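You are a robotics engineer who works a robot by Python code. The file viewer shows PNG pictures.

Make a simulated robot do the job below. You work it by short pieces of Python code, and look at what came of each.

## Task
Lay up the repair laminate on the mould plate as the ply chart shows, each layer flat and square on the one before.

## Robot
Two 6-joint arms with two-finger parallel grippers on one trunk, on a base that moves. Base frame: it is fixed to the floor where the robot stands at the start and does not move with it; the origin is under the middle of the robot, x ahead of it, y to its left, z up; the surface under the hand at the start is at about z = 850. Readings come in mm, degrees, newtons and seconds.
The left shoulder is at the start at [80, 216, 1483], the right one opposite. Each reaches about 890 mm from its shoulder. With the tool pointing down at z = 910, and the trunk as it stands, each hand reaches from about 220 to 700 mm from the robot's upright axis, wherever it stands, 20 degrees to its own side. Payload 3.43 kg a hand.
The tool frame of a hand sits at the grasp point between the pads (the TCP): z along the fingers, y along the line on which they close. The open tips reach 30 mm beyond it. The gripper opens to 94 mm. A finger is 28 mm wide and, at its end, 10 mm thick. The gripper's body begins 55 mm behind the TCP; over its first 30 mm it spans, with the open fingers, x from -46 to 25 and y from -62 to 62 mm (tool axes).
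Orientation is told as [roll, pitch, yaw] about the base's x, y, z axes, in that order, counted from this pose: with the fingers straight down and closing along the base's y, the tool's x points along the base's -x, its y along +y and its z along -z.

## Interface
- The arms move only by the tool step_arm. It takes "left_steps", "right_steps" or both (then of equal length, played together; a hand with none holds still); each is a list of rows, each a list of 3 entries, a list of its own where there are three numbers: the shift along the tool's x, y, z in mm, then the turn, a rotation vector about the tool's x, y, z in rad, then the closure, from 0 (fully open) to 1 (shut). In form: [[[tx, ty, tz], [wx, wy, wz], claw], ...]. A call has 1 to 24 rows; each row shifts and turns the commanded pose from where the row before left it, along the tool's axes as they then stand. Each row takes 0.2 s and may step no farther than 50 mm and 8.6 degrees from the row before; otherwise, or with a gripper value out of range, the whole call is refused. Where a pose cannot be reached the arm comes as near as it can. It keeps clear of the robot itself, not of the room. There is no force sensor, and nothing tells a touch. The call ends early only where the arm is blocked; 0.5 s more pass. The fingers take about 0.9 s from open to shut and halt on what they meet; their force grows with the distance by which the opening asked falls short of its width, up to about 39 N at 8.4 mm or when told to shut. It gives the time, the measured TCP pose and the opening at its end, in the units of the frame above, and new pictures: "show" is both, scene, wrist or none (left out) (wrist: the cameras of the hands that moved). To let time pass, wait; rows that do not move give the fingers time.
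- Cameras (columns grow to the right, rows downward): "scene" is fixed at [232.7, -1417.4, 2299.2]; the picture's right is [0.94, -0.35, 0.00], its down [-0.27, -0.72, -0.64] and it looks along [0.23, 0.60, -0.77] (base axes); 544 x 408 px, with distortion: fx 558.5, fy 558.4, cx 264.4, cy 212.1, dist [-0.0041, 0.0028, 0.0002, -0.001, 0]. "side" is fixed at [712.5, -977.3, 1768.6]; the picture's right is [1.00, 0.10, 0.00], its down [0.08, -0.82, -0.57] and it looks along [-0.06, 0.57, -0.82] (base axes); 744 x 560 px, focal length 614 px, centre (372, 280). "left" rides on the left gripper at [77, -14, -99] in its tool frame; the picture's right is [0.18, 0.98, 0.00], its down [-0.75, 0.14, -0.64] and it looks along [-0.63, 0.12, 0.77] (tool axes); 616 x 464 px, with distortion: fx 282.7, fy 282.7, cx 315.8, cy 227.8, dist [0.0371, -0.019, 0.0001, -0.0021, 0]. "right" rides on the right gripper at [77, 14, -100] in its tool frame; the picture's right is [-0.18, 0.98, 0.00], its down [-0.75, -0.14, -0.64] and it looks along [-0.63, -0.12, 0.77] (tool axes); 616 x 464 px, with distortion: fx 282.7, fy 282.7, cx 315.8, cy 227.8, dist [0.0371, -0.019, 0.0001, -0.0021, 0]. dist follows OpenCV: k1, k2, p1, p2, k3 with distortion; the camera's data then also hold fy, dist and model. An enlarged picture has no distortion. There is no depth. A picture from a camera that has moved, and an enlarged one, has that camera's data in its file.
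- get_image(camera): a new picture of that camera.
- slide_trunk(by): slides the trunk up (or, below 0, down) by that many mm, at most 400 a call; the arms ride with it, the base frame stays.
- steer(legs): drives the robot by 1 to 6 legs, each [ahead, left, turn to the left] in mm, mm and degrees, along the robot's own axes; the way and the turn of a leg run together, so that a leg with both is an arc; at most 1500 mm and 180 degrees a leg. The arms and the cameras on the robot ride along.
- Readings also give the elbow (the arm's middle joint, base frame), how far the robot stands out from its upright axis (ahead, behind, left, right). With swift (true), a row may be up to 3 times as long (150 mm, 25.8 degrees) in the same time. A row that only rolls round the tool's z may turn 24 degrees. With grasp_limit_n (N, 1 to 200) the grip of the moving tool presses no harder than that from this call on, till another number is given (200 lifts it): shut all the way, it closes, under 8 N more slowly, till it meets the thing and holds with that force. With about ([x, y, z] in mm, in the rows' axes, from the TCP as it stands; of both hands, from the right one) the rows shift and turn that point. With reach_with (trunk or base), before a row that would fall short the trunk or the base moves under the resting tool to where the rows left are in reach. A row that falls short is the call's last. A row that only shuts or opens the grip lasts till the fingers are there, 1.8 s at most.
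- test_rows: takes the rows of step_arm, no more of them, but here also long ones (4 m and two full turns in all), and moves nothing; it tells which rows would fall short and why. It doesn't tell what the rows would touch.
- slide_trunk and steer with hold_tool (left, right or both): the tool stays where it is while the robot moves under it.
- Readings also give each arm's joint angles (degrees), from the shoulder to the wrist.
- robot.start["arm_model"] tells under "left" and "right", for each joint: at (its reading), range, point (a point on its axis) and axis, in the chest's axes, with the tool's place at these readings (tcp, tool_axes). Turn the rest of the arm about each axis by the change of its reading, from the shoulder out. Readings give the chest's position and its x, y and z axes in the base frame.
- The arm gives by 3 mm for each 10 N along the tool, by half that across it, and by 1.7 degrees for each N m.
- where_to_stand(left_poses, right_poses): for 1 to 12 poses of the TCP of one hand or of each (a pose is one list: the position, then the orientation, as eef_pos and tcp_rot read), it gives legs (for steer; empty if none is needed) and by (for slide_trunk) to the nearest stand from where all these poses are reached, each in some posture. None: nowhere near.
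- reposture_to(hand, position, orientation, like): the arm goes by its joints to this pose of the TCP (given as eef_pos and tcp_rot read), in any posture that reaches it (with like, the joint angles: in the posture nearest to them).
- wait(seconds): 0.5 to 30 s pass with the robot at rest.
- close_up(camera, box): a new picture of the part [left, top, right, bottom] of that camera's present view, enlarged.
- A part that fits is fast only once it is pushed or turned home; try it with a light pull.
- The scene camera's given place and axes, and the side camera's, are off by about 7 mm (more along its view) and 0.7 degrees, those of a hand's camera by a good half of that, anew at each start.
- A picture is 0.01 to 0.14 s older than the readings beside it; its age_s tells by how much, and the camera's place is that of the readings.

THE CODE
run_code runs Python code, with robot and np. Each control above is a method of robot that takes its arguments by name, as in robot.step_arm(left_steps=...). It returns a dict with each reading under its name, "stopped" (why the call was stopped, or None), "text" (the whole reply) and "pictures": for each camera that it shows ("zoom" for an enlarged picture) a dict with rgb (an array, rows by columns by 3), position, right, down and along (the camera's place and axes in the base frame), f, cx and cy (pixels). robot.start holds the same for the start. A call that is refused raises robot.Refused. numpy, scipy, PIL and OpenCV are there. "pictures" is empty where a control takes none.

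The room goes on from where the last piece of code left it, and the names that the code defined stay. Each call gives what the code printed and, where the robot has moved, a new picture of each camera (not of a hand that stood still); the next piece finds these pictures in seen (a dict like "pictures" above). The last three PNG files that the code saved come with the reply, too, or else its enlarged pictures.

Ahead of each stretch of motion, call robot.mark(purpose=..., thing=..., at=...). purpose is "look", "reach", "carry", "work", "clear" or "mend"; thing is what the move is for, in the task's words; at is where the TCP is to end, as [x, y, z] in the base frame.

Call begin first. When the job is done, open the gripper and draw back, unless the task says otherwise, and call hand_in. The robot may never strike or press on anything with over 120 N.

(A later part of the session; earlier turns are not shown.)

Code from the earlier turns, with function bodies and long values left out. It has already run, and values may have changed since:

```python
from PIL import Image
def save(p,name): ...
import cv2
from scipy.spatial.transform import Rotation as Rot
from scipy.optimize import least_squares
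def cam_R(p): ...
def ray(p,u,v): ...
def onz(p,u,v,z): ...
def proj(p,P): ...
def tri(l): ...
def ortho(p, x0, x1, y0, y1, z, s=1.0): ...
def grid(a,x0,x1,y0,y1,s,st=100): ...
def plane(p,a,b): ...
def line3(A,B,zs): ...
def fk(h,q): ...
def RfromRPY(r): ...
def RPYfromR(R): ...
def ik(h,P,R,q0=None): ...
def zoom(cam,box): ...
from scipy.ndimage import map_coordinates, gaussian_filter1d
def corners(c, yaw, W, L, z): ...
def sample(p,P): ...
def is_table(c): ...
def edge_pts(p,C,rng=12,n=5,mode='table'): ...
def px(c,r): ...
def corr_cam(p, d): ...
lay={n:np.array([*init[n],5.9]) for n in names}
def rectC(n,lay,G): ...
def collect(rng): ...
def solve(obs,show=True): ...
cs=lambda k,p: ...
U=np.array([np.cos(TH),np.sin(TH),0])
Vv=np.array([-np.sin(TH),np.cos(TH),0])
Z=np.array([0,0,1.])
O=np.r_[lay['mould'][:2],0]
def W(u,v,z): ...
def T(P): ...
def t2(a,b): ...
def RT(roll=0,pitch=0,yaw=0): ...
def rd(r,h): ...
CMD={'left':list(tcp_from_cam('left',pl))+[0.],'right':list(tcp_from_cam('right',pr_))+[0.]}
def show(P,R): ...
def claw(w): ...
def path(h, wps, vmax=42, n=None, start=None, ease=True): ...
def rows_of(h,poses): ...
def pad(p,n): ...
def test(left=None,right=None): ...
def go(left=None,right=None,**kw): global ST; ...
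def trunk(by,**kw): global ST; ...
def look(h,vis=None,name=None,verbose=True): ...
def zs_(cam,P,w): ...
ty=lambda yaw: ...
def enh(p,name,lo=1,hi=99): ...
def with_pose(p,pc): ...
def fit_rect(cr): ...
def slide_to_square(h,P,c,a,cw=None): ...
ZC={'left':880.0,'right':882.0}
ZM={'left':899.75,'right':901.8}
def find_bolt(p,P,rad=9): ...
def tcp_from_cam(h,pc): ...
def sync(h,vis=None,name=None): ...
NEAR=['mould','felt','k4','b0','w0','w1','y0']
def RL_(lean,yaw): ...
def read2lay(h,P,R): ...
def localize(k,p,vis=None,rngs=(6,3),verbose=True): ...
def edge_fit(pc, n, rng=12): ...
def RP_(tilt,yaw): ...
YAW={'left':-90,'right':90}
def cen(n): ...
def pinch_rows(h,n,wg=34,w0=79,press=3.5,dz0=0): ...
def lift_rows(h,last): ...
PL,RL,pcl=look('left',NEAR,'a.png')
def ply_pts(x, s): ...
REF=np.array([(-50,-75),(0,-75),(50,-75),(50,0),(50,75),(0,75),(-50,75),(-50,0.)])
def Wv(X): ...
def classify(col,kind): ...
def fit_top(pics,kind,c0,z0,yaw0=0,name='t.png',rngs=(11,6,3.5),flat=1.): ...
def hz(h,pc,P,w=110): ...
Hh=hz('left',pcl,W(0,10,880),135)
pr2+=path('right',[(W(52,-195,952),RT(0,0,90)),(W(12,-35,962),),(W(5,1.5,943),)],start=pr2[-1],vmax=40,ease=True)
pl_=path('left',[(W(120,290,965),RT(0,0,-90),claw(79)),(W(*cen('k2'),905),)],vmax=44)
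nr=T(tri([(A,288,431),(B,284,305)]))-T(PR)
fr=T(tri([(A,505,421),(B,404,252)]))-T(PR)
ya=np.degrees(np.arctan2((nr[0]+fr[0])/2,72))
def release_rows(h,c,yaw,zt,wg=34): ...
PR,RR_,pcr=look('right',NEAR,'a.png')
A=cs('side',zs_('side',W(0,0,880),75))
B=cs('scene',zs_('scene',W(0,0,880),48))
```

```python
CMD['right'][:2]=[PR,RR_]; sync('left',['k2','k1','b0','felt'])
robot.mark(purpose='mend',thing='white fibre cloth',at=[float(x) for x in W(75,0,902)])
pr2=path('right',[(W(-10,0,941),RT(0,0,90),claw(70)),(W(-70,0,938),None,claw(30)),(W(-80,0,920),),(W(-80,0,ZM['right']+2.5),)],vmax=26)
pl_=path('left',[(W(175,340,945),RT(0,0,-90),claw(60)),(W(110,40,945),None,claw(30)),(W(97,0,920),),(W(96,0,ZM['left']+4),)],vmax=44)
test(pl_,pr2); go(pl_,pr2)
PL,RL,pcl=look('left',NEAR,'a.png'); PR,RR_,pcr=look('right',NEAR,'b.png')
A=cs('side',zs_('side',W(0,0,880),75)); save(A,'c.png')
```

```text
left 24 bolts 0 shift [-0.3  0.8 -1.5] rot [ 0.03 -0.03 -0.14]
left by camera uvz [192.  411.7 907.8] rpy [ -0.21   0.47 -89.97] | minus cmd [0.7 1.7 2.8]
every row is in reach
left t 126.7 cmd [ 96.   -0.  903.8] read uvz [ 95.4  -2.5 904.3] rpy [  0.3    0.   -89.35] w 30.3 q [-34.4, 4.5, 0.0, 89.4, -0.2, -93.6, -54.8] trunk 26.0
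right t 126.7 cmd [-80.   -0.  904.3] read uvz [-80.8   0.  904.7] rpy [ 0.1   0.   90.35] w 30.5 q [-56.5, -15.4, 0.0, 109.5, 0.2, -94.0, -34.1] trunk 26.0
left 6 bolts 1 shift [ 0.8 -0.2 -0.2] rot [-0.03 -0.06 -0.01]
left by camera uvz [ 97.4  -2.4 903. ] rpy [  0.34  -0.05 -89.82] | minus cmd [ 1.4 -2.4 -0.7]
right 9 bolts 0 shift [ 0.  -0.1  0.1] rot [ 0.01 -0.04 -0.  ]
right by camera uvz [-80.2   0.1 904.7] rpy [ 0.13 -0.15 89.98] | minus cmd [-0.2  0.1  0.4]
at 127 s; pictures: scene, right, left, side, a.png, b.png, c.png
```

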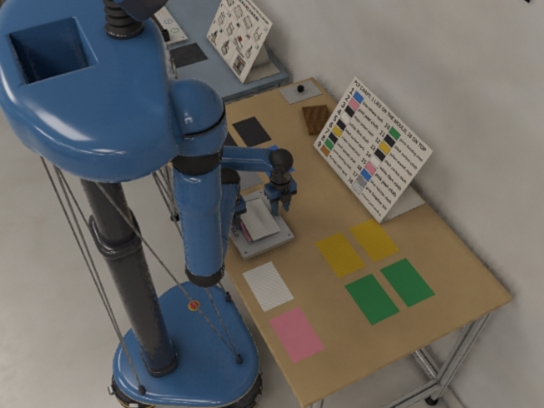

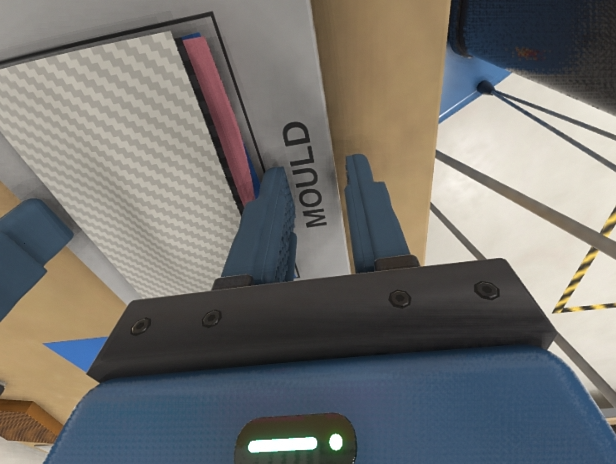

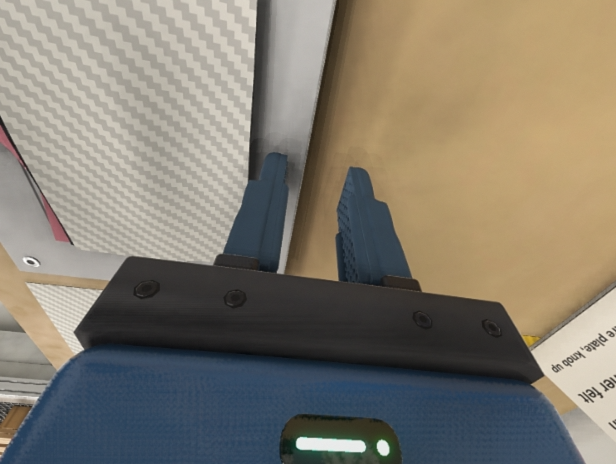

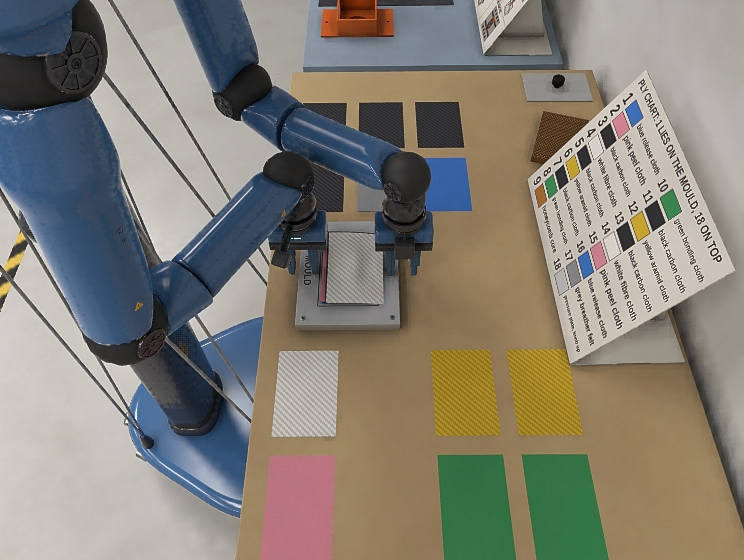

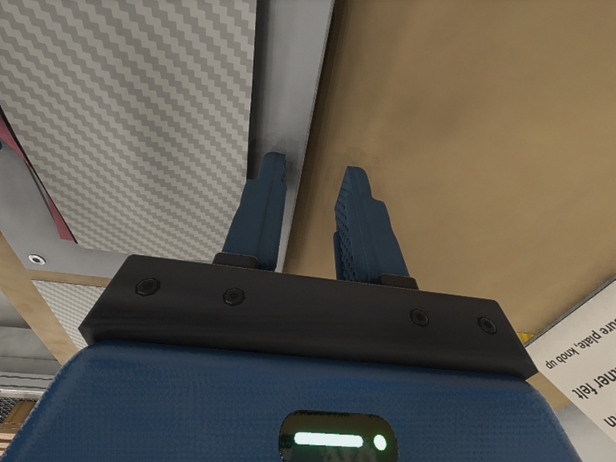

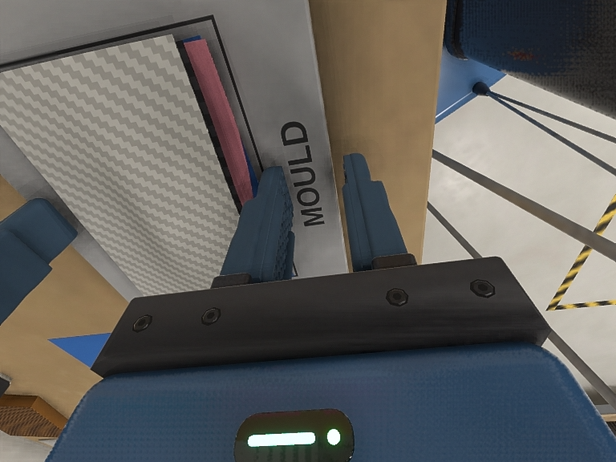

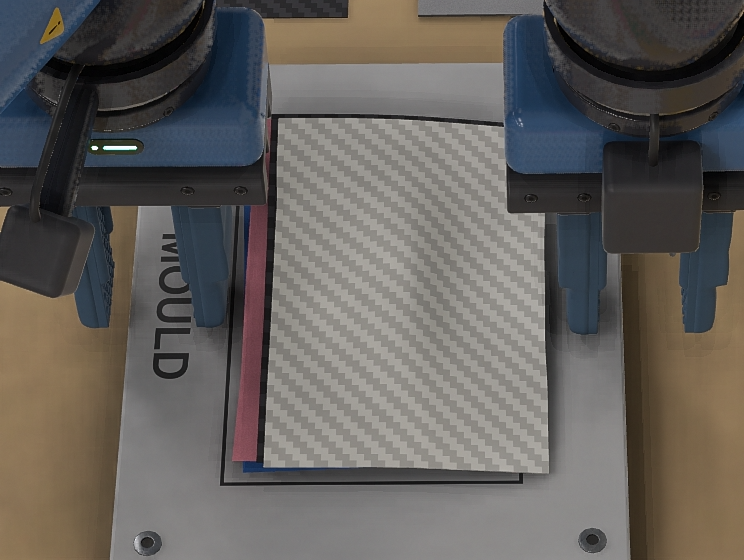

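```python
CMD['left'][:2]=[PL,RL]; CMD['right'][:2]=[PR,RR_]
pl_=[(W(u,1,ZM['left']+1.7),RT(0,0,-90),claw(30)) for u in (91,87,83.5,80.5,78,76.5)]
pr2=[(W(u,1,ZM['right']+2),RT(0,0,90),claw(30)) for u in (-78,-76.5)]
go(pl_,pr2)
PL,RL,pcl=look('left',NEAR,'a.png'); PR,RR_,pcr=look('right',NEAR,'b.png')
A=cs('side',zs_('side',W(0,0,880),75)); save(A,'c.png')
```

```text
left t 128.0 cmd [ 76.5   1.  901.4] read uvz [ 74.1   2.8 903.2] rpy [ -0.1   -0.2  -89.65] w 30.3 q [-35.3, 1.4, 0.0, 92.9, 0.2, -94.3, -54.2] trunk 26.0
right t 128.0 cmd [-76.5   1.  903.8] read uvz [-78.8   0.8 903.3] rpy [ 0.1   0.   90.35] w 30.5 q [-55.8, -15.1, 0.0, 109.0, 0.2, -93.9, -34.7] trunk 26.0
left 6 bolts 1 shift [ 0.8 -0.3 -0. ] rot [-0.02 -0.01  0.04]
left by camera uvz [ 76.3   4.  902.5] rpy [ -0.18  -0.11 -90.01] | minus cmd [-0.2  3.   1. ]
right 9 bolts 0 shift [-0.3  0.3  0.1] rot [0.01 0.01 0.03]
right by camera uvz [-77.    0.3 903.6] rpy [ 0.11 -0.07 90.01] | minus cmd [-0.5 -0.7 -0.2]
at 128 s; pictures: scene, right, left, side, a.png, b.png, c.png
```

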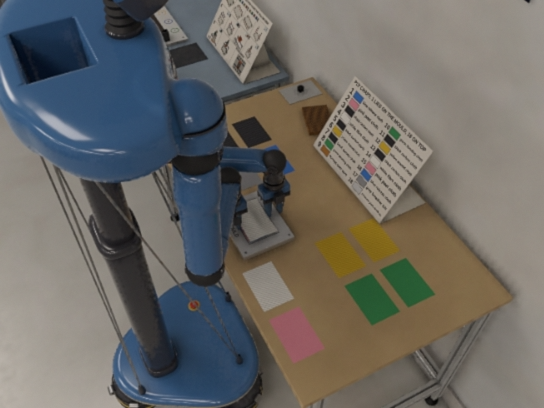

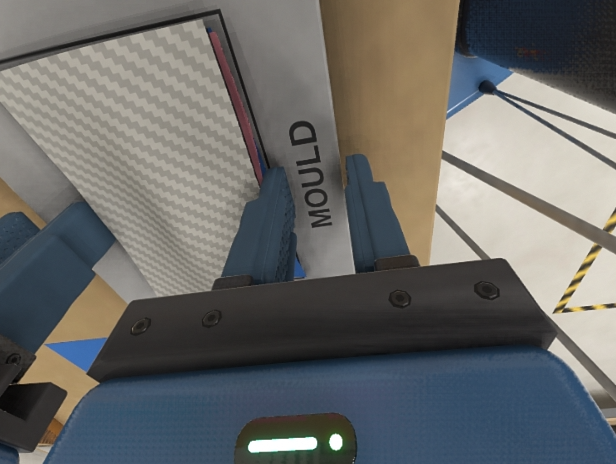

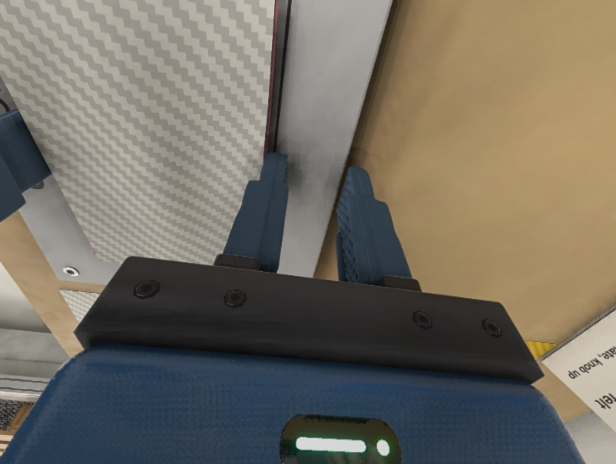

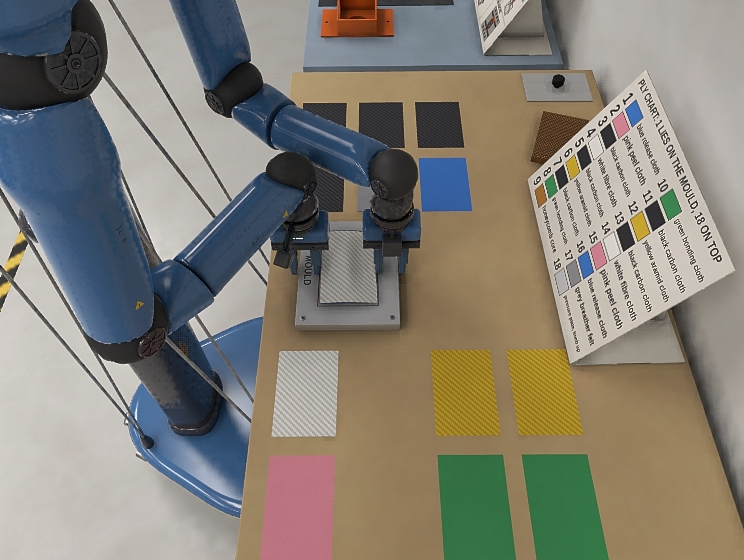

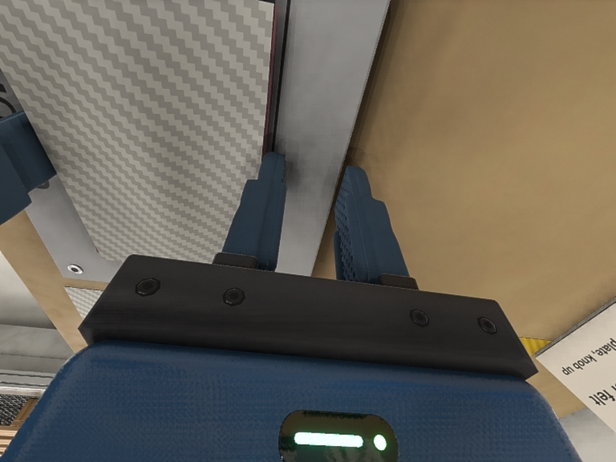

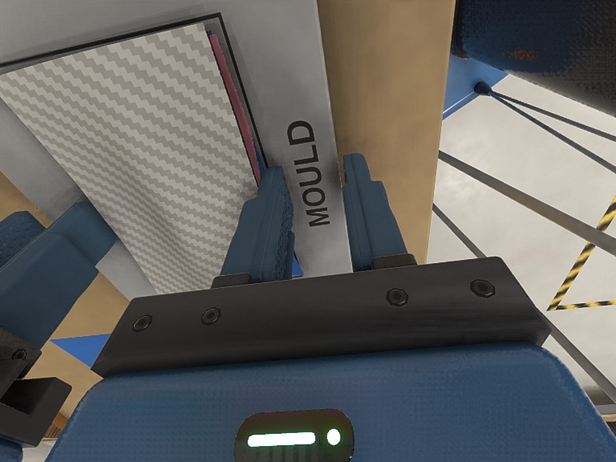

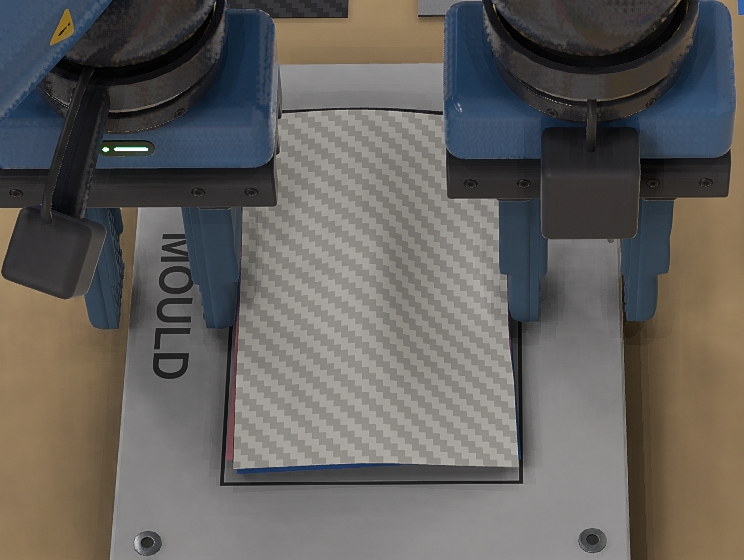

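```python
robot.mark(purpose='reach',thing='black carbon cloth',at=[float(x) for x in W(*cen('k2'),880)])
CMD['left'][:2]=[PL,RL]; CMD['right'][:2]=[PR,RR_]
pl_=[(W(81,4,904),RT(0,0,-90),claw(30)),(W(90,6,912),RT(0,0,-90),claw(30))]; pl_+=path('left',[(W(110,60,945),None,claw(45)),(W(180,360,940),None,claw(79)),(W(*cen('k2'),903),)],start=pl_[-1],vmax=46)
pr2=[(W(-80,0,905),RT(0,0,90),claw(30)),(W(-86,-3,914),RT(0,0,90),claw(30))]; pr2+=path('right',[(W(-80,-70,945),None,claw(45)),(W(120,-215,945),None,claw(79)),(W(*cen('y0'),912),)],start=pr2[-1],vmax=46)
test(pl_,pr2); go(pl_,pr2)
PL,RL,pcl=sync('left',['k2','k1','b0','felt'])
A=cs('side',zs_('side',W(0,0,880),75)); B=cs('scene',zs_('scene',W(0,0,880),48)); save(A,'a.png')
c4,a4,X4=fit_top([A,B],'w',np.array([1,0.]),880)
```

```text
every row is in reach
left t 131.4 cmd [191.3 410.1 903. ] read uvz [187.5 410.1 905. ] rpy [ -0.1   -0.2  -89.75] w 78.8 q [25.6, 16.2, 0.0, 74.2, 0.1, -90.6, -115.2] trunk 26.0
right t 131.4 cmd [ 191.2 -230.2  912. ] read uvz [ 191.8 -227.5  913. ] rpy [ 0.1   0.2  90.35] w 79.1 q [1.4, 9.7, 0.0, 84.7, -0.3, -94.3, -91.9] trunk 26.0
left 20 bolts 0 shift [ 0.6 -1.7  0. ] rot [ 0.   -0.15 -0.02]
left by camera uvz [191.5 409.2 904.7] rpy [ -0.    -0.18 -90.23] | minus cmd [ 0.2 -0.9  1.7]
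top w centre [-0.  -0.6] yaw 0.9 n [22, 9] height above mould: corners nr,fr,fl,nl [12.9 12.  12.4 16.4] mid r,far,l,near [13.1  9.5 16.9 11.6]
at 131 s; pictures: scene, right, left, side, a.png, t.png
```

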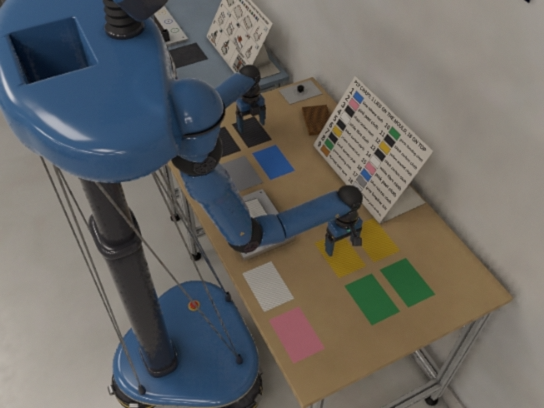

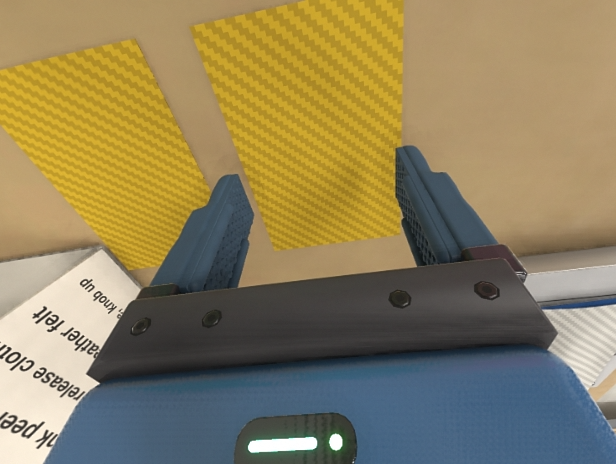

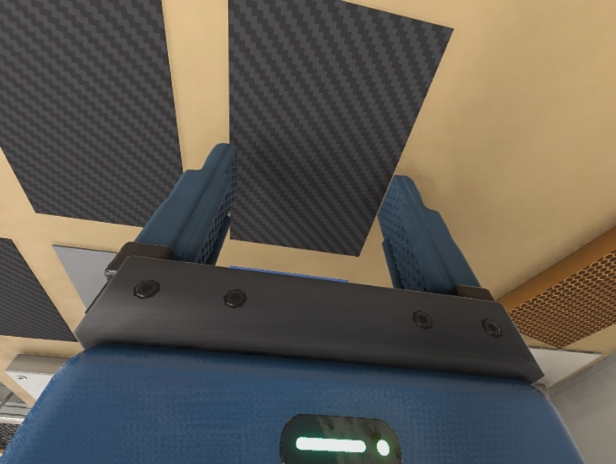

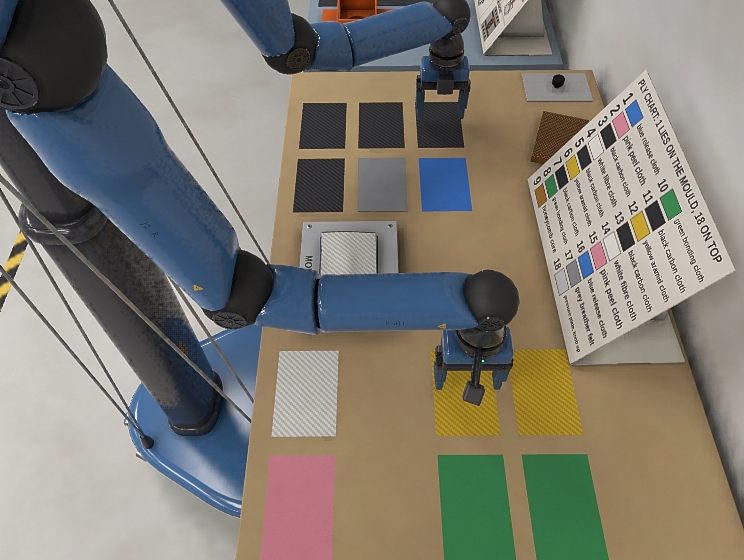

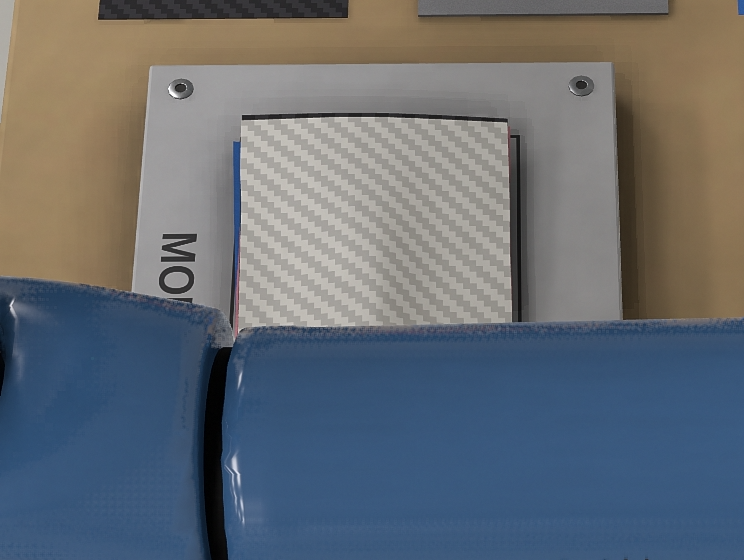

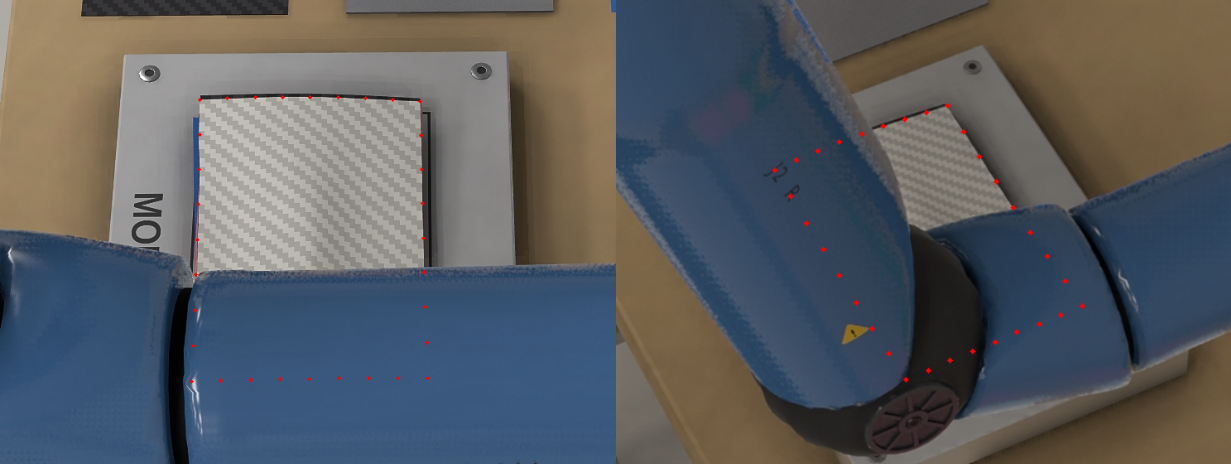

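```python
def pinch_rows(h,n,wg=35.5,w0=79,press=3.5,dz0=0):
    c=cen(n); Ry=RT(0,0,YAW[h]+lay[n][2]-5.85); zc=ZC[h]+dz0
    return [(W(*c,zc+dz),Ry,claw(w)) for dz,w in ((11,w0),(3,w0),(-2,w0),(-press,w0),(-press+.1,w0-11),(-press+.3,w0-24),(-press+.5,wg+8),(-press+.6,wg+2),(-press+.6,wg))]
ps=pinch_rows('left','k2'); go(left=ps)
robot.mark(purpose='carry',thing='black carbon cloth',at=[float(x) for x in W(0,0,915)])
ps=lift_rows('left',ps[-1]); ps+=path('left',[(W(172,370,945),RT(0,0,-90)),(W(18,38,960),),(W(0,0,938),)],start=ps[-1],vmax=42)
go(left=ps); del lay['k2']
PL,RL,pcl=look('left',NEAR,'a.png')
A=cs('side',zs_('side',W(0,0,890),75)); save(A,'b.png'); B=cs('scene',zs_('scene',W(0,0,890),48)); save(B,'c.png')
```

```text
left t 134.4 cmd [191.3 410.1 877.1] read uvz [187.5 409.1 881.2] rpy [  0.1    0.4  -89.15] w 34.9 q [25.5, 16.7, 0.0, 68.9, -0.3, -85.5, -114.5] trunk 26.0
left t 138.4 cmd [  0.   0. 938.] read uvz [ -1.    0.1 934.5] rpy [  0.1    0.4  -89.15] w 34.6 q [-44.3, -7.1, 0.0, 107.5, -0.4, -100.6, -44.8] trunk 26.0
left 11 bolts 0 shift [ 0.6  0.1 -0. ] rot [ 0.04 -0.02 -0.1 ]
left by camera uvz [  0.9   0.2 933.2] rpy [  0.2    0.47 -89.64] | minus cmd [ 0.9  0.2 -4.8]
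at 138 s; pictures: scene, left, side, a.png, b.png, c.png
```

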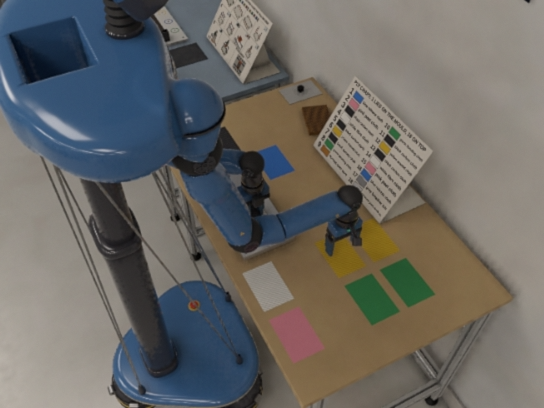

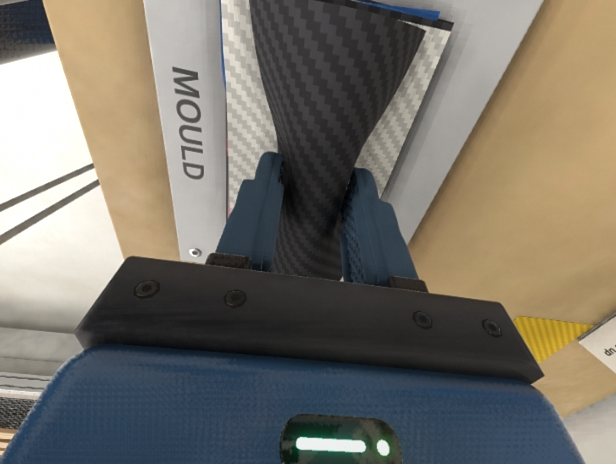

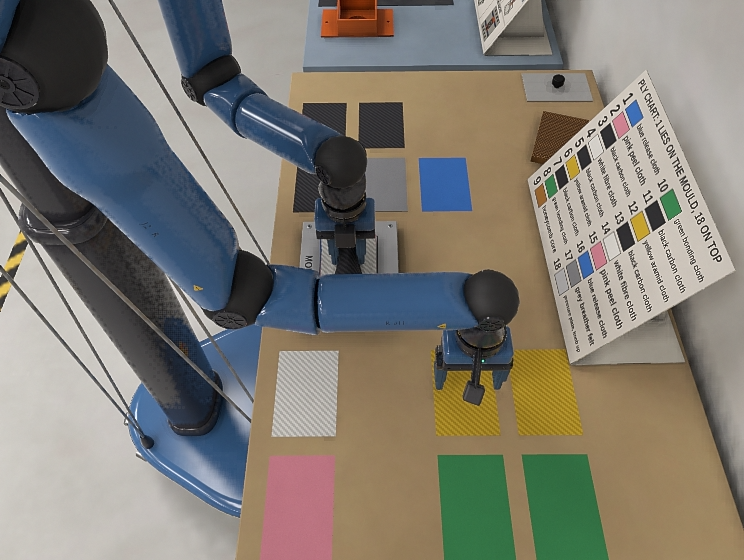

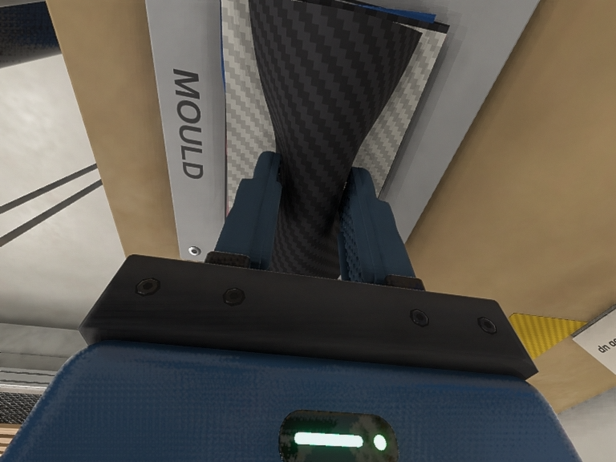

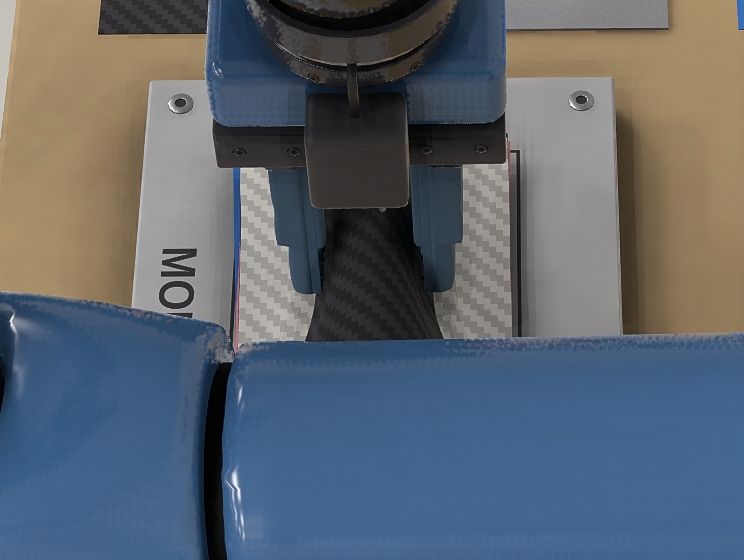

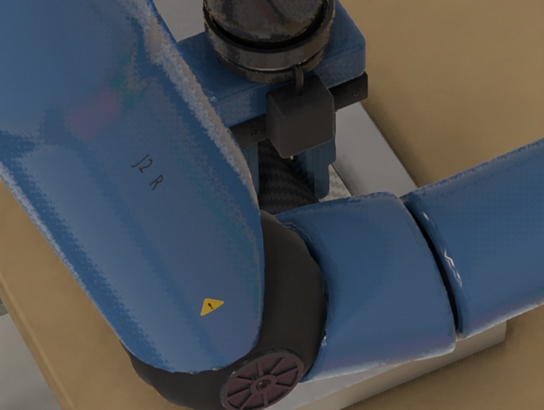

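```python
CMD['left'][:2]=[PL,RL]
def release_rows(h,c,yaw,hc,he,tilt=0,wg=35.5):
    # hc: stack height under the tips at the start, he: at the long edges
    z0=ZM[h]; Ry=RP_(tilt,YAW[h]+yaw); d=hc-he
    return [(W(c[0]+32*np.sin(np.radians(tilt)),c[1],z0+z),Ry,claw(w)) for z,w in ((hc+10,wg),(hc+4.5,wg),(hc+2.5,wg+9),(hc+2,wg+21),(hc+1.8,wg+33),(hc+1.5-.3*d,wg+45),(hc+1.5-.6*d,90),(he+1.5+.1*d,90),(he+1.5,90))]
go(left=release_rows('left',(-0.5,0),-0.2,15.5,11,tilt=1))
PL,RL,pcl=look('left',NEAR,'a.png')
A=cs('side',zs_('side',W(0,0,880),75)); B=cs('scene',zs_('scene',W(0,0,880),48))
c5,a5,X5=fit_top([pcl,A,B],'k',np.array([0,0]),880)
```

```text
left t 140.6 cmd [  0.1  -0.  912.2] read uvz [ -1.4  -2.6 915.6] rpy [ -1.4   -0.3  -89.65] w 90.0 q [-43.7, -6.9, 0.0, 103.8, 1.2, -97.7, -45.7] trunk 26.0
left 6 bolts 0 shift [ 0.4  0.  -0.4] rot [ 0.01 -0.02 -0.01]
left by camera uvz [ -0.6  -1.3 914.3] rpy [ -1.36  -0.24 -90.28] | minus cmd [-0.6 -1.3  2.1]
top k centre [-0.6  0.4] yaw -1.4 n [26, 2, 2] height above mould: corners nr,fr,fl,nl [ 5.8  3.7 12.3 18.3] mid r,far,l,near [ 7.4  7.  14.8 12.7]
at 141 s; pictures: scene, left, side, a.png, t.png
```

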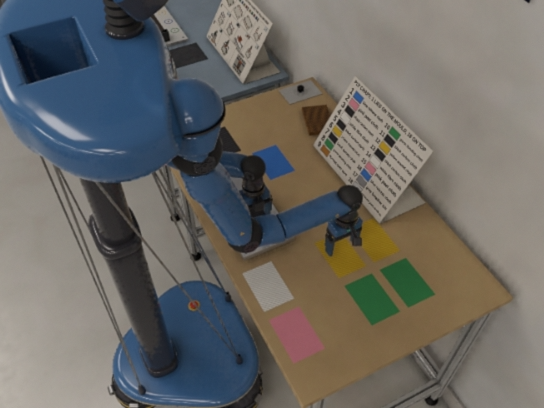

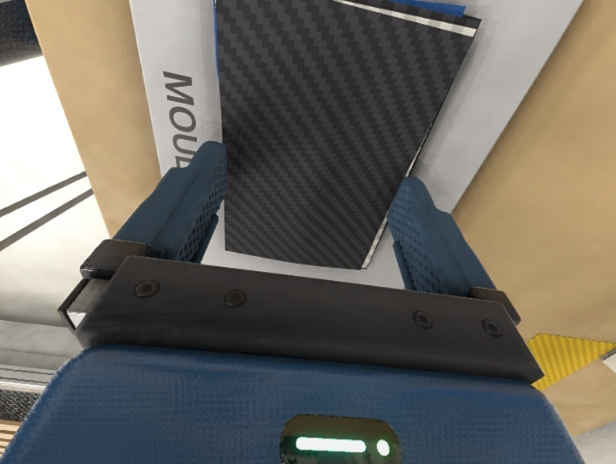

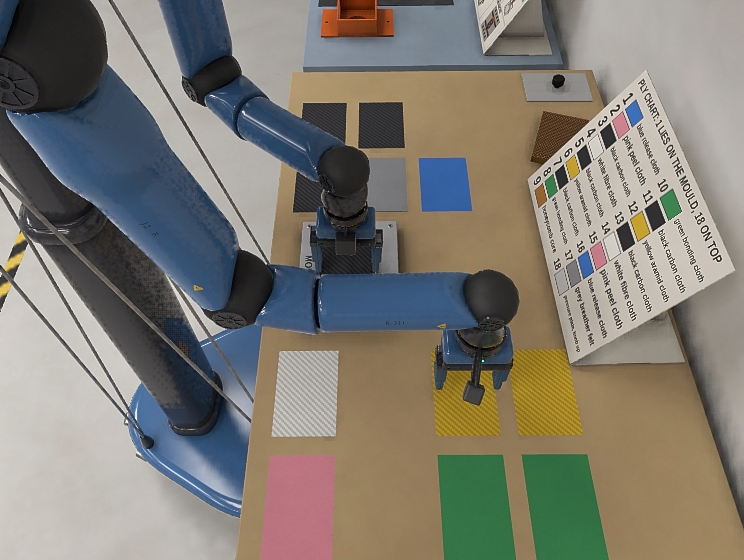

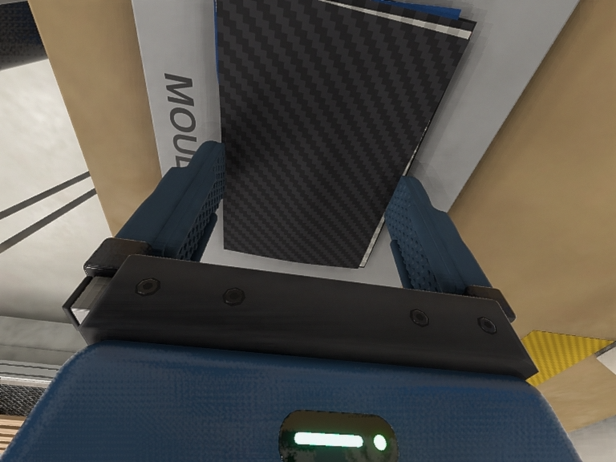

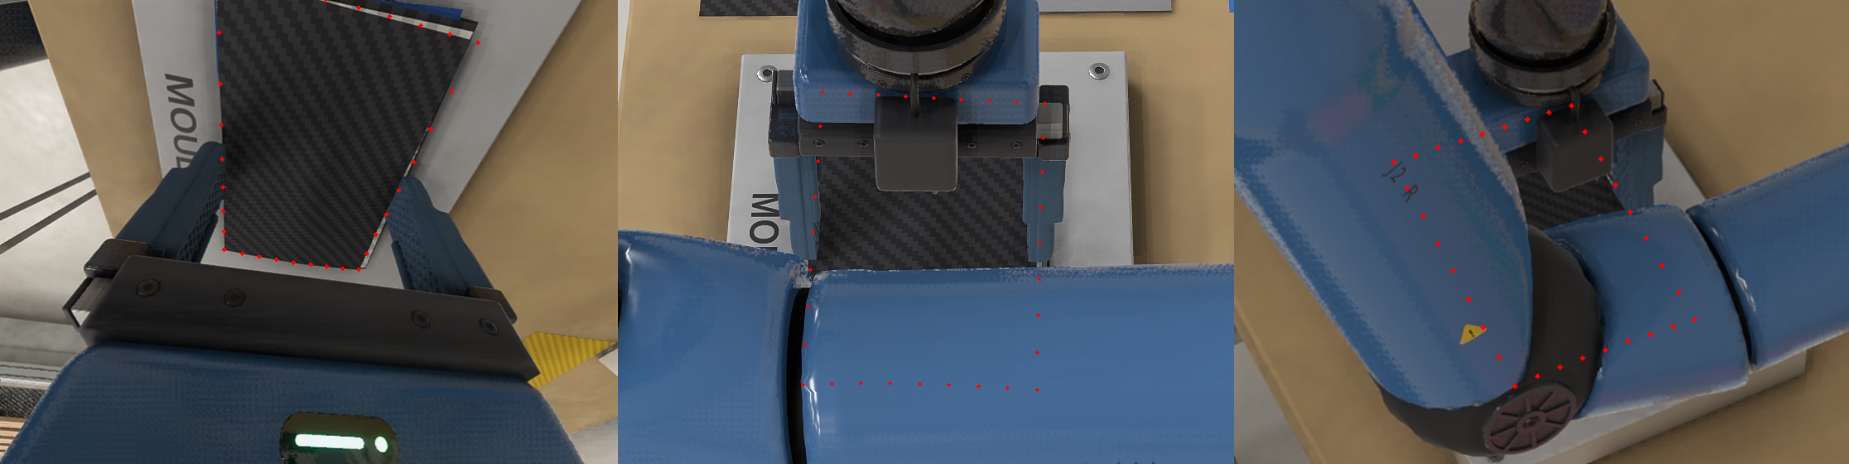

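```python
def up_rows(h,du=0):
    Q,R,c_=CMD[h]; s=1 if h=='left' else -1; Ry=RT(0,0,YAW[h]); t=T(Q)
    return [(Q+4*Z,R,c_),(Q+14*Z,R,c_),(W(t[0],t[1]+5*s,t[2]+32),Ry,c_),(W(t[0],t[1]+17*s,t[2]+50),Ry,c_),(W(t[0],t[1]+28*s,t[2]+60),Ry,claw(85)),(W(t[0],t[1]+32*s,t[2]+63),Ry,claw(80))]
def topfit(h,pc,kind,c0,z0,yaw0=0):
    A=cs('side',zs_('side',W(0,0,z0),75)); B=cs('scene',zs_('scene',W(0,0,z0),48))
    return fit_top([hz(h,pc,W(0,10*(1 if h=='left' else -1),z0),140),A,B],kind,np.array(c0,float),z0,yaw0)
CMD['left'][:2]=[PL,RL]; sync('right',['y0','y1','g0','g1','w0'])
robot.mark(purpose='reach',thing='yellow aramid cloth',at=[float(x) for x in W(*cen('y0'),882)])
go(up_rows('left'),[(W(*cen('y0'),903),RT(0,0,90),claw(79))]+pinch_rows('right','y0'))
PL,RL,pcl=look('left',NEAR); save(zoom('right',[0,0,616,464]),'a.png')
c5,a5,X5=topfit('left',pcl,'k',(0,0),880,-1)
```

```text
right 25 bolts 0 shift [ 0.4 -0.4 -0.1] rot [-0.06 -0.1   0.07]
right by camera uvz [ 192.1 -230.   914.7] rpy [-0.07  0.36 89.94] | minus cmd [0.9 0.2 2.7]
left t 143.6 cmd [ -0.6  30.7 977.3] read uvz [ -3.2  30.8 977.3] rpy [  0.4   -0.1  -89.75] w 79.6 q [-40.0, -10.1, 0.0, 118.0, 0.0, -107.5, -49.6] trunk 26.0
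right t 143.6 cmd [ 191.2 -230.2  879.1] read uvz [ 191.5 -226.8  881. ] rpy [-0.1   0.1  90.65] w 33.6 q [1.4, 10.2, 0.0, 78.0, 0.0, -88.1, -92.2] trunk 26.0
left 22 bolts 2 shift [ 0.8 -1.8 -0.1] rot [ 0.   -0.05 -0.06]
left by camera uvz [ -2.   29.9 975.8] rpy [  0.37  -0.16 -90.22] | minus cmd [-1.4 -0.8 -1.6]
top k centre [-1.4 -0.7] yaw -1.1 n [39, 21, 9] height above mould: corners nr,fr,fl,nl [ 6.   4.1  9.7 13.4] mid r,far,l,near [ 7.6  7.7 16.   8.9]
at 144 s; pictures: scene, right, left, side, a.png, t.png
```

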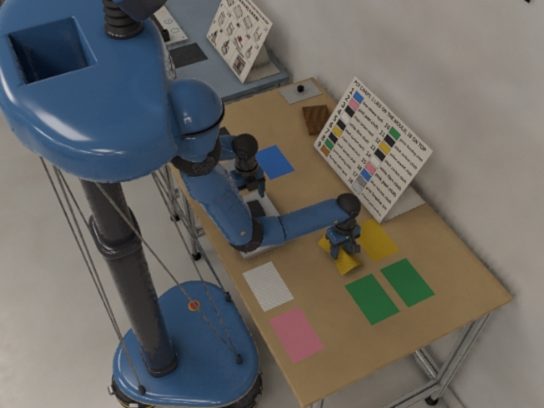

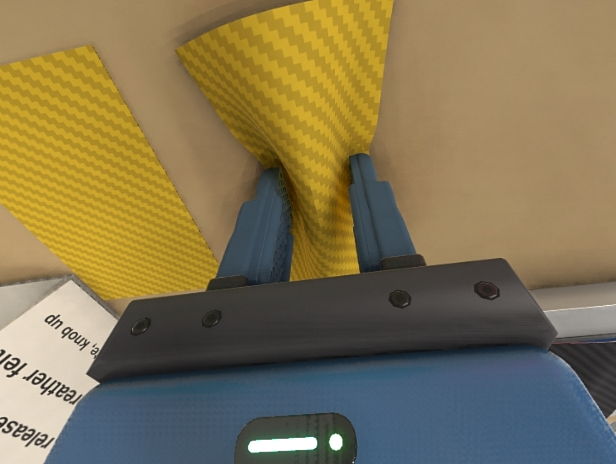

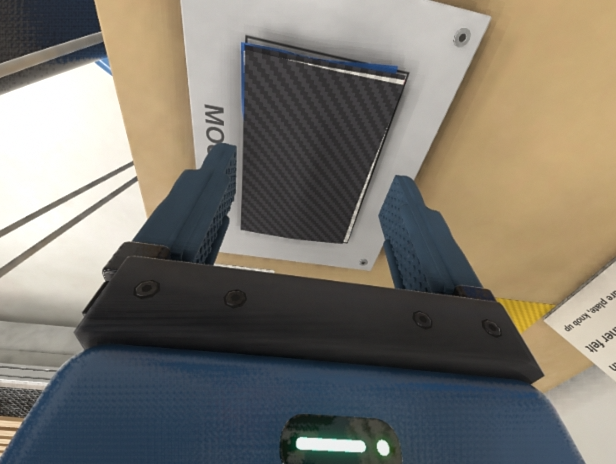

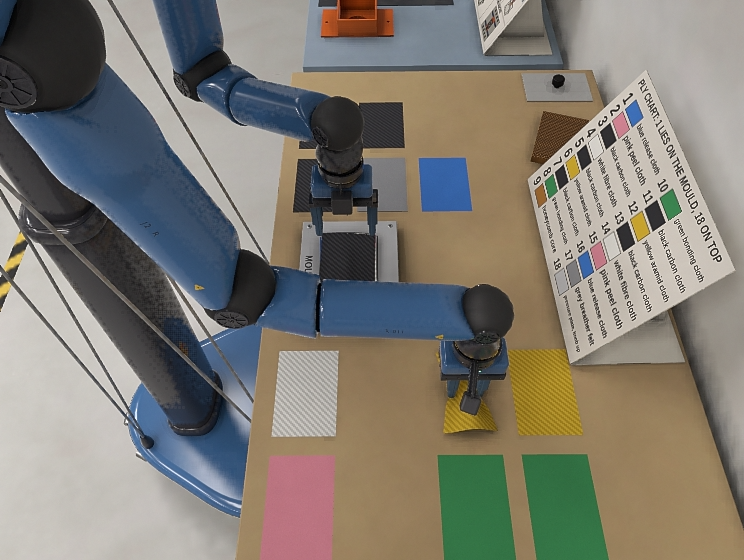

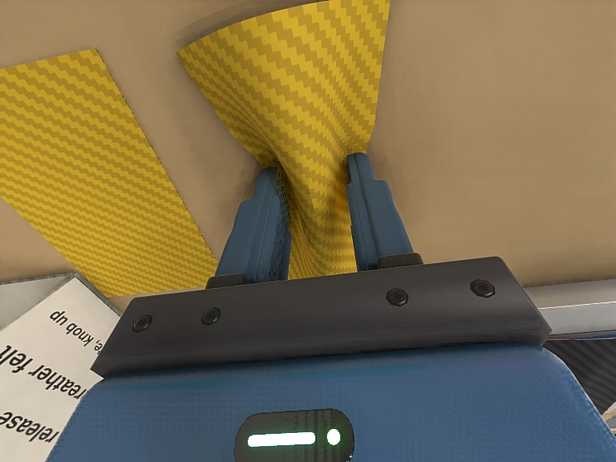

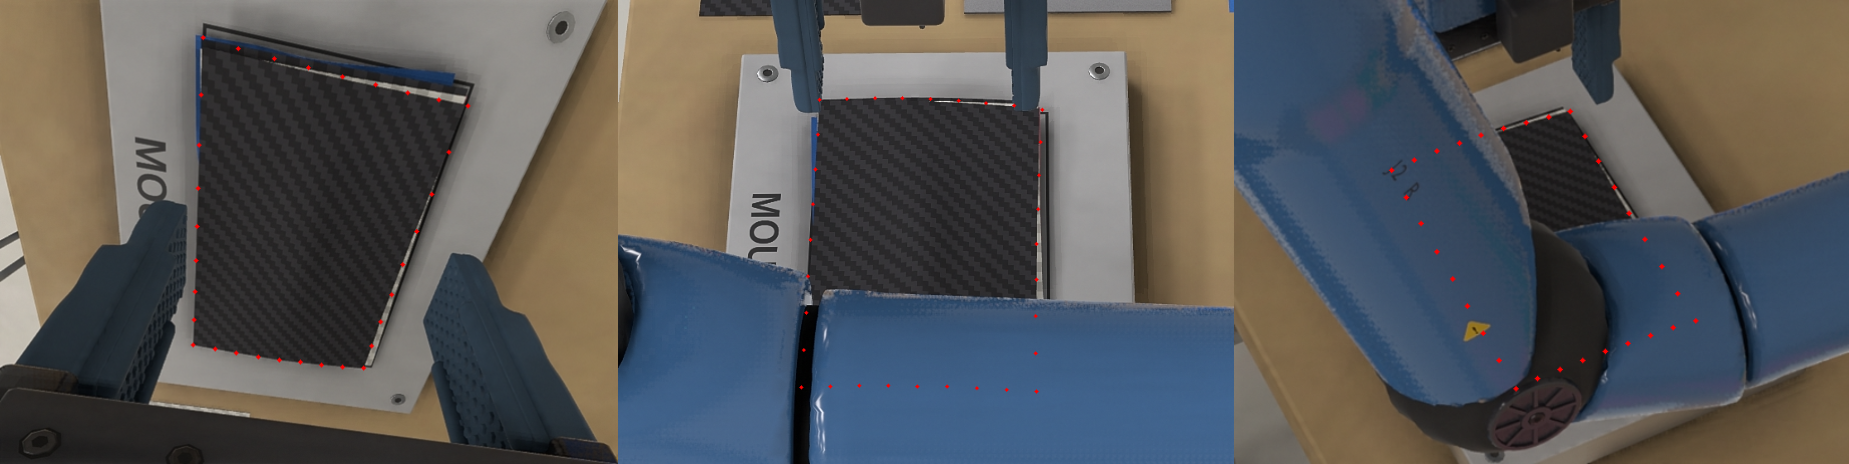

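```python
def adopt(h,P,R,z=True,g=.45):
    Rc=CMD[h][1]; CMD[h][1]=Rot.from_rotvec(g*Rot.from_matrix(R@Rc.T).as_rotvec()).as_matrix()@Rc
    CMD[h][0]=CMD[h][0]+(P-CMD[h][0])*np.array([1,1,1 if z else 0])
def carry_rows(h,c,zend,zc=None):
    ps=lift_rows(h,CMD[h]); t=T(ps[-1][0]); d=np.array([c[0]-t[0],c[1]-t[1]]); d/=np.linalg.norm(d); zc=zc or zend+22
    return ps+path(h,[(W(t[0]+35*d[0],t[1]+35*d[1],zc-12),RT(0,0,YAW[h])),(W(c[0]-40*d[0],c[1]-40*d[1],zc),),(W(*c,zend),)],start=ps[-1],vmax=42)
def hover_rows(h,n,z=None,w=79):
    t=T(CMD[h][0]); c=np.array(cen(n)); d=c-t[:2]; d/=np.linalg.norm(d); z=z or ZC[h]+24
    return path(h,[(W(*(c-50*d),max(z+35,(t[2]+z)/2+10)),RT(0,0,YAW[h]),claw(w)),(W(*c,z),)],vmax=45)
def shots(h,z=890):
    P,R,pc=look(h,NEAR,'a.png'); A=cs('side',zs_('side',W(0,0,z),75)); save(A,'b.png'); B=cs('scene',zs_('scene',W(0,0,z),48)); save(B,'c.png'); return P,R,pc,A,B
adopt('left',PL,RL); del lay['y0']
robot.mark(purpose='carry',thing='yellow aramid cloth',at=[float(x) for x in W(0,0,915)])
pl_=hover_rows('left','k1'); pr2=carry_rows('right',(0,0),938)
test(pl_,pr2); go(pl_,pr2)
PR,RR_,pcr,A,B=shots('right')
```

```text
every row is in reach
left t 147.0 cmd [ 63.1 410.1 904. ] read uvz [ 59.3 410.8 907.7] rpy [  0.1    0.2  -89.75] w 78.8 q [34.7, -2.2, 0.0, 97.6, -0.2, -95.3, -124.3] trunk 26.0
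right t 147.0 cmd [  0.   0. 938.] read uvz [ -2.8  -1.8 934.7] rpy [-0.2  -0.4  90.65] w 35.4 q [-44.2, -7.9, 0.0, 108.4, 0.1, -100.2, -46.5] trunk 26.0
right 13 bolts 0 shift [-0.9 -0.1 -0.1] rot [-0.02  0.01 -0.  ]
right by camera uvz [ -2.9  -2.2 936. ] rpy [-0.22 -0.18 90.19] | minus cmd [-2.9 -2.2 -2. ]
at 147 s; pictures: scene, right, left, side, a.png, b.png, c.png
```

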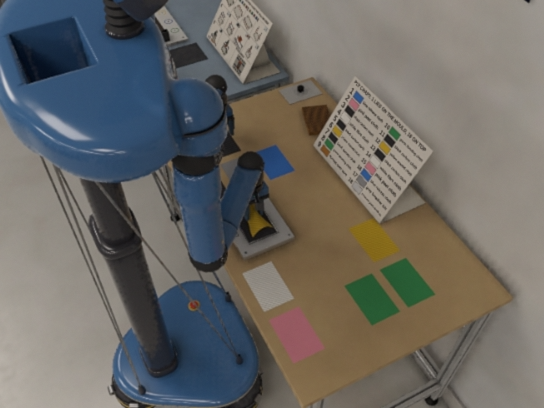

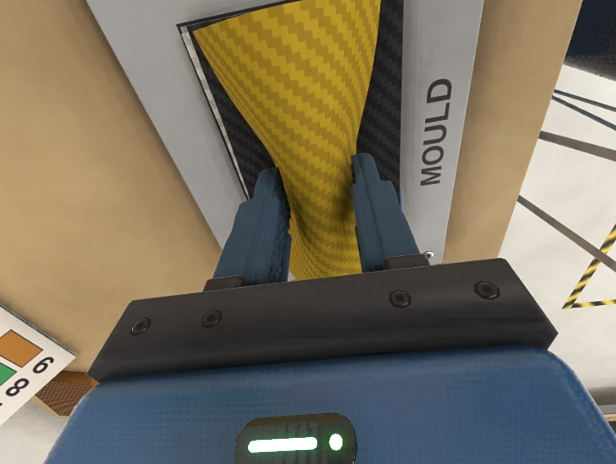

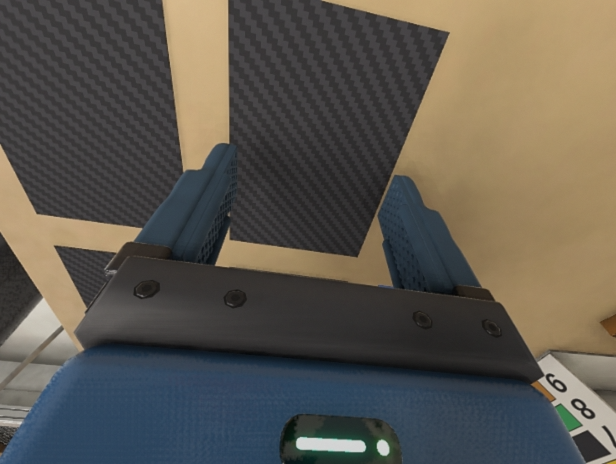

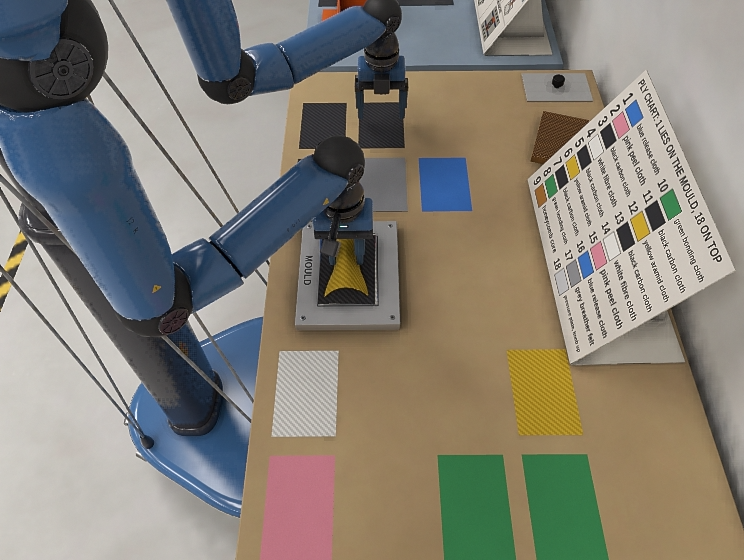

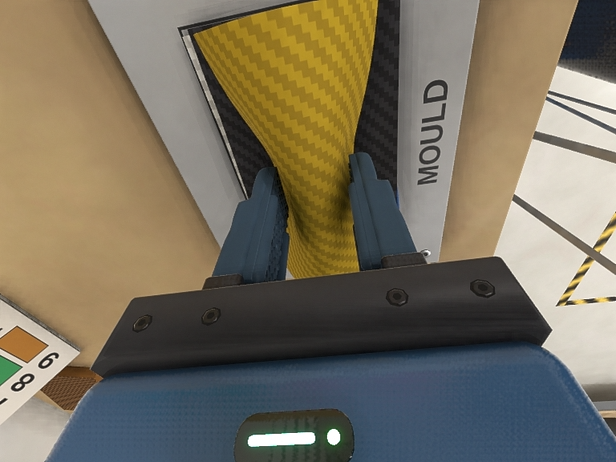

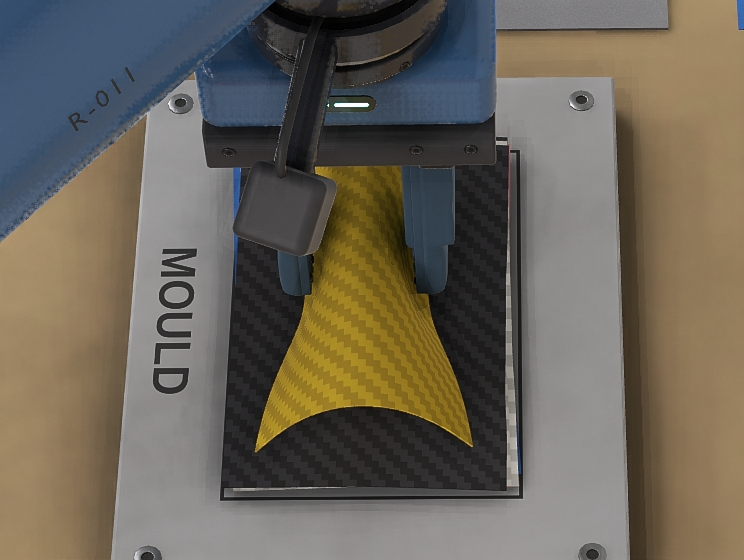

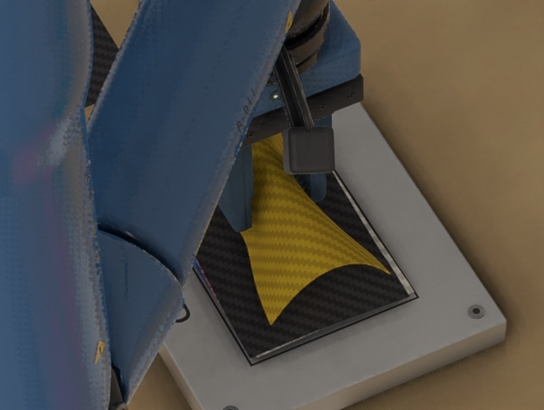

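```python
def inhand(P,A,B,a1,b1,a2,b2):
    nr=T(tri([(A,*a1),(B,*b1)]))-T(P); fr=T(tri([(A,*a2),(B,*b2)]))-T(P); ya=np.degrees(np.arctan2((nr[0]+fr[0])/2,72)); print(nr.round(1),fr.round(1),'yaw in hand %.1f'%ya); return ya
ya=inhand(PR,A,B,(256,452),(271,326),(473,447),(391,275))
adopt('right',PR,RR_)
go(right=release_rows('right',(-0.3,0),-0.5*ya,13.5,9,tilt=0.7))
PR,RR_,pcr=look('right',NEAR)
c6,a6,X6=topfit('right',pcr,'y',(0,0),879)
```

```text
[-35.9 -73.3 -42.8] [ 39.  -73.4 -40.4] yaw in hand 1.2
right t 149.2 cmd [  0.1   0.  912.3] read uvz [  1.6   3.1 913.9] rpy [ 0.8   0.   90.05] w 89.7 q [-44.0, -6.4, 0.0, 103.1, 0.5, -97.2, -46.2] trunk 26.0
right 7 bolts 0 shift [-1.1 -0.1  0.2] rot [-0.01  0.05  0.02]
right by camera uvz [  2.4   3.  914.8] rpy [ 0.72  0.06 89.68] | minus cmd [2.3 3.  2.5]
top y centre [2.  0.5] yaw -1.4 n [27, 20, 20] height above mould: corners nr,fr,fl,nl [ 5.7  4.6 10.5 15.6] mid r,far,l,near [ 6.7  7.5 15.8  8.7]
at 149 s; pictures: scene, right, side, t.png
```

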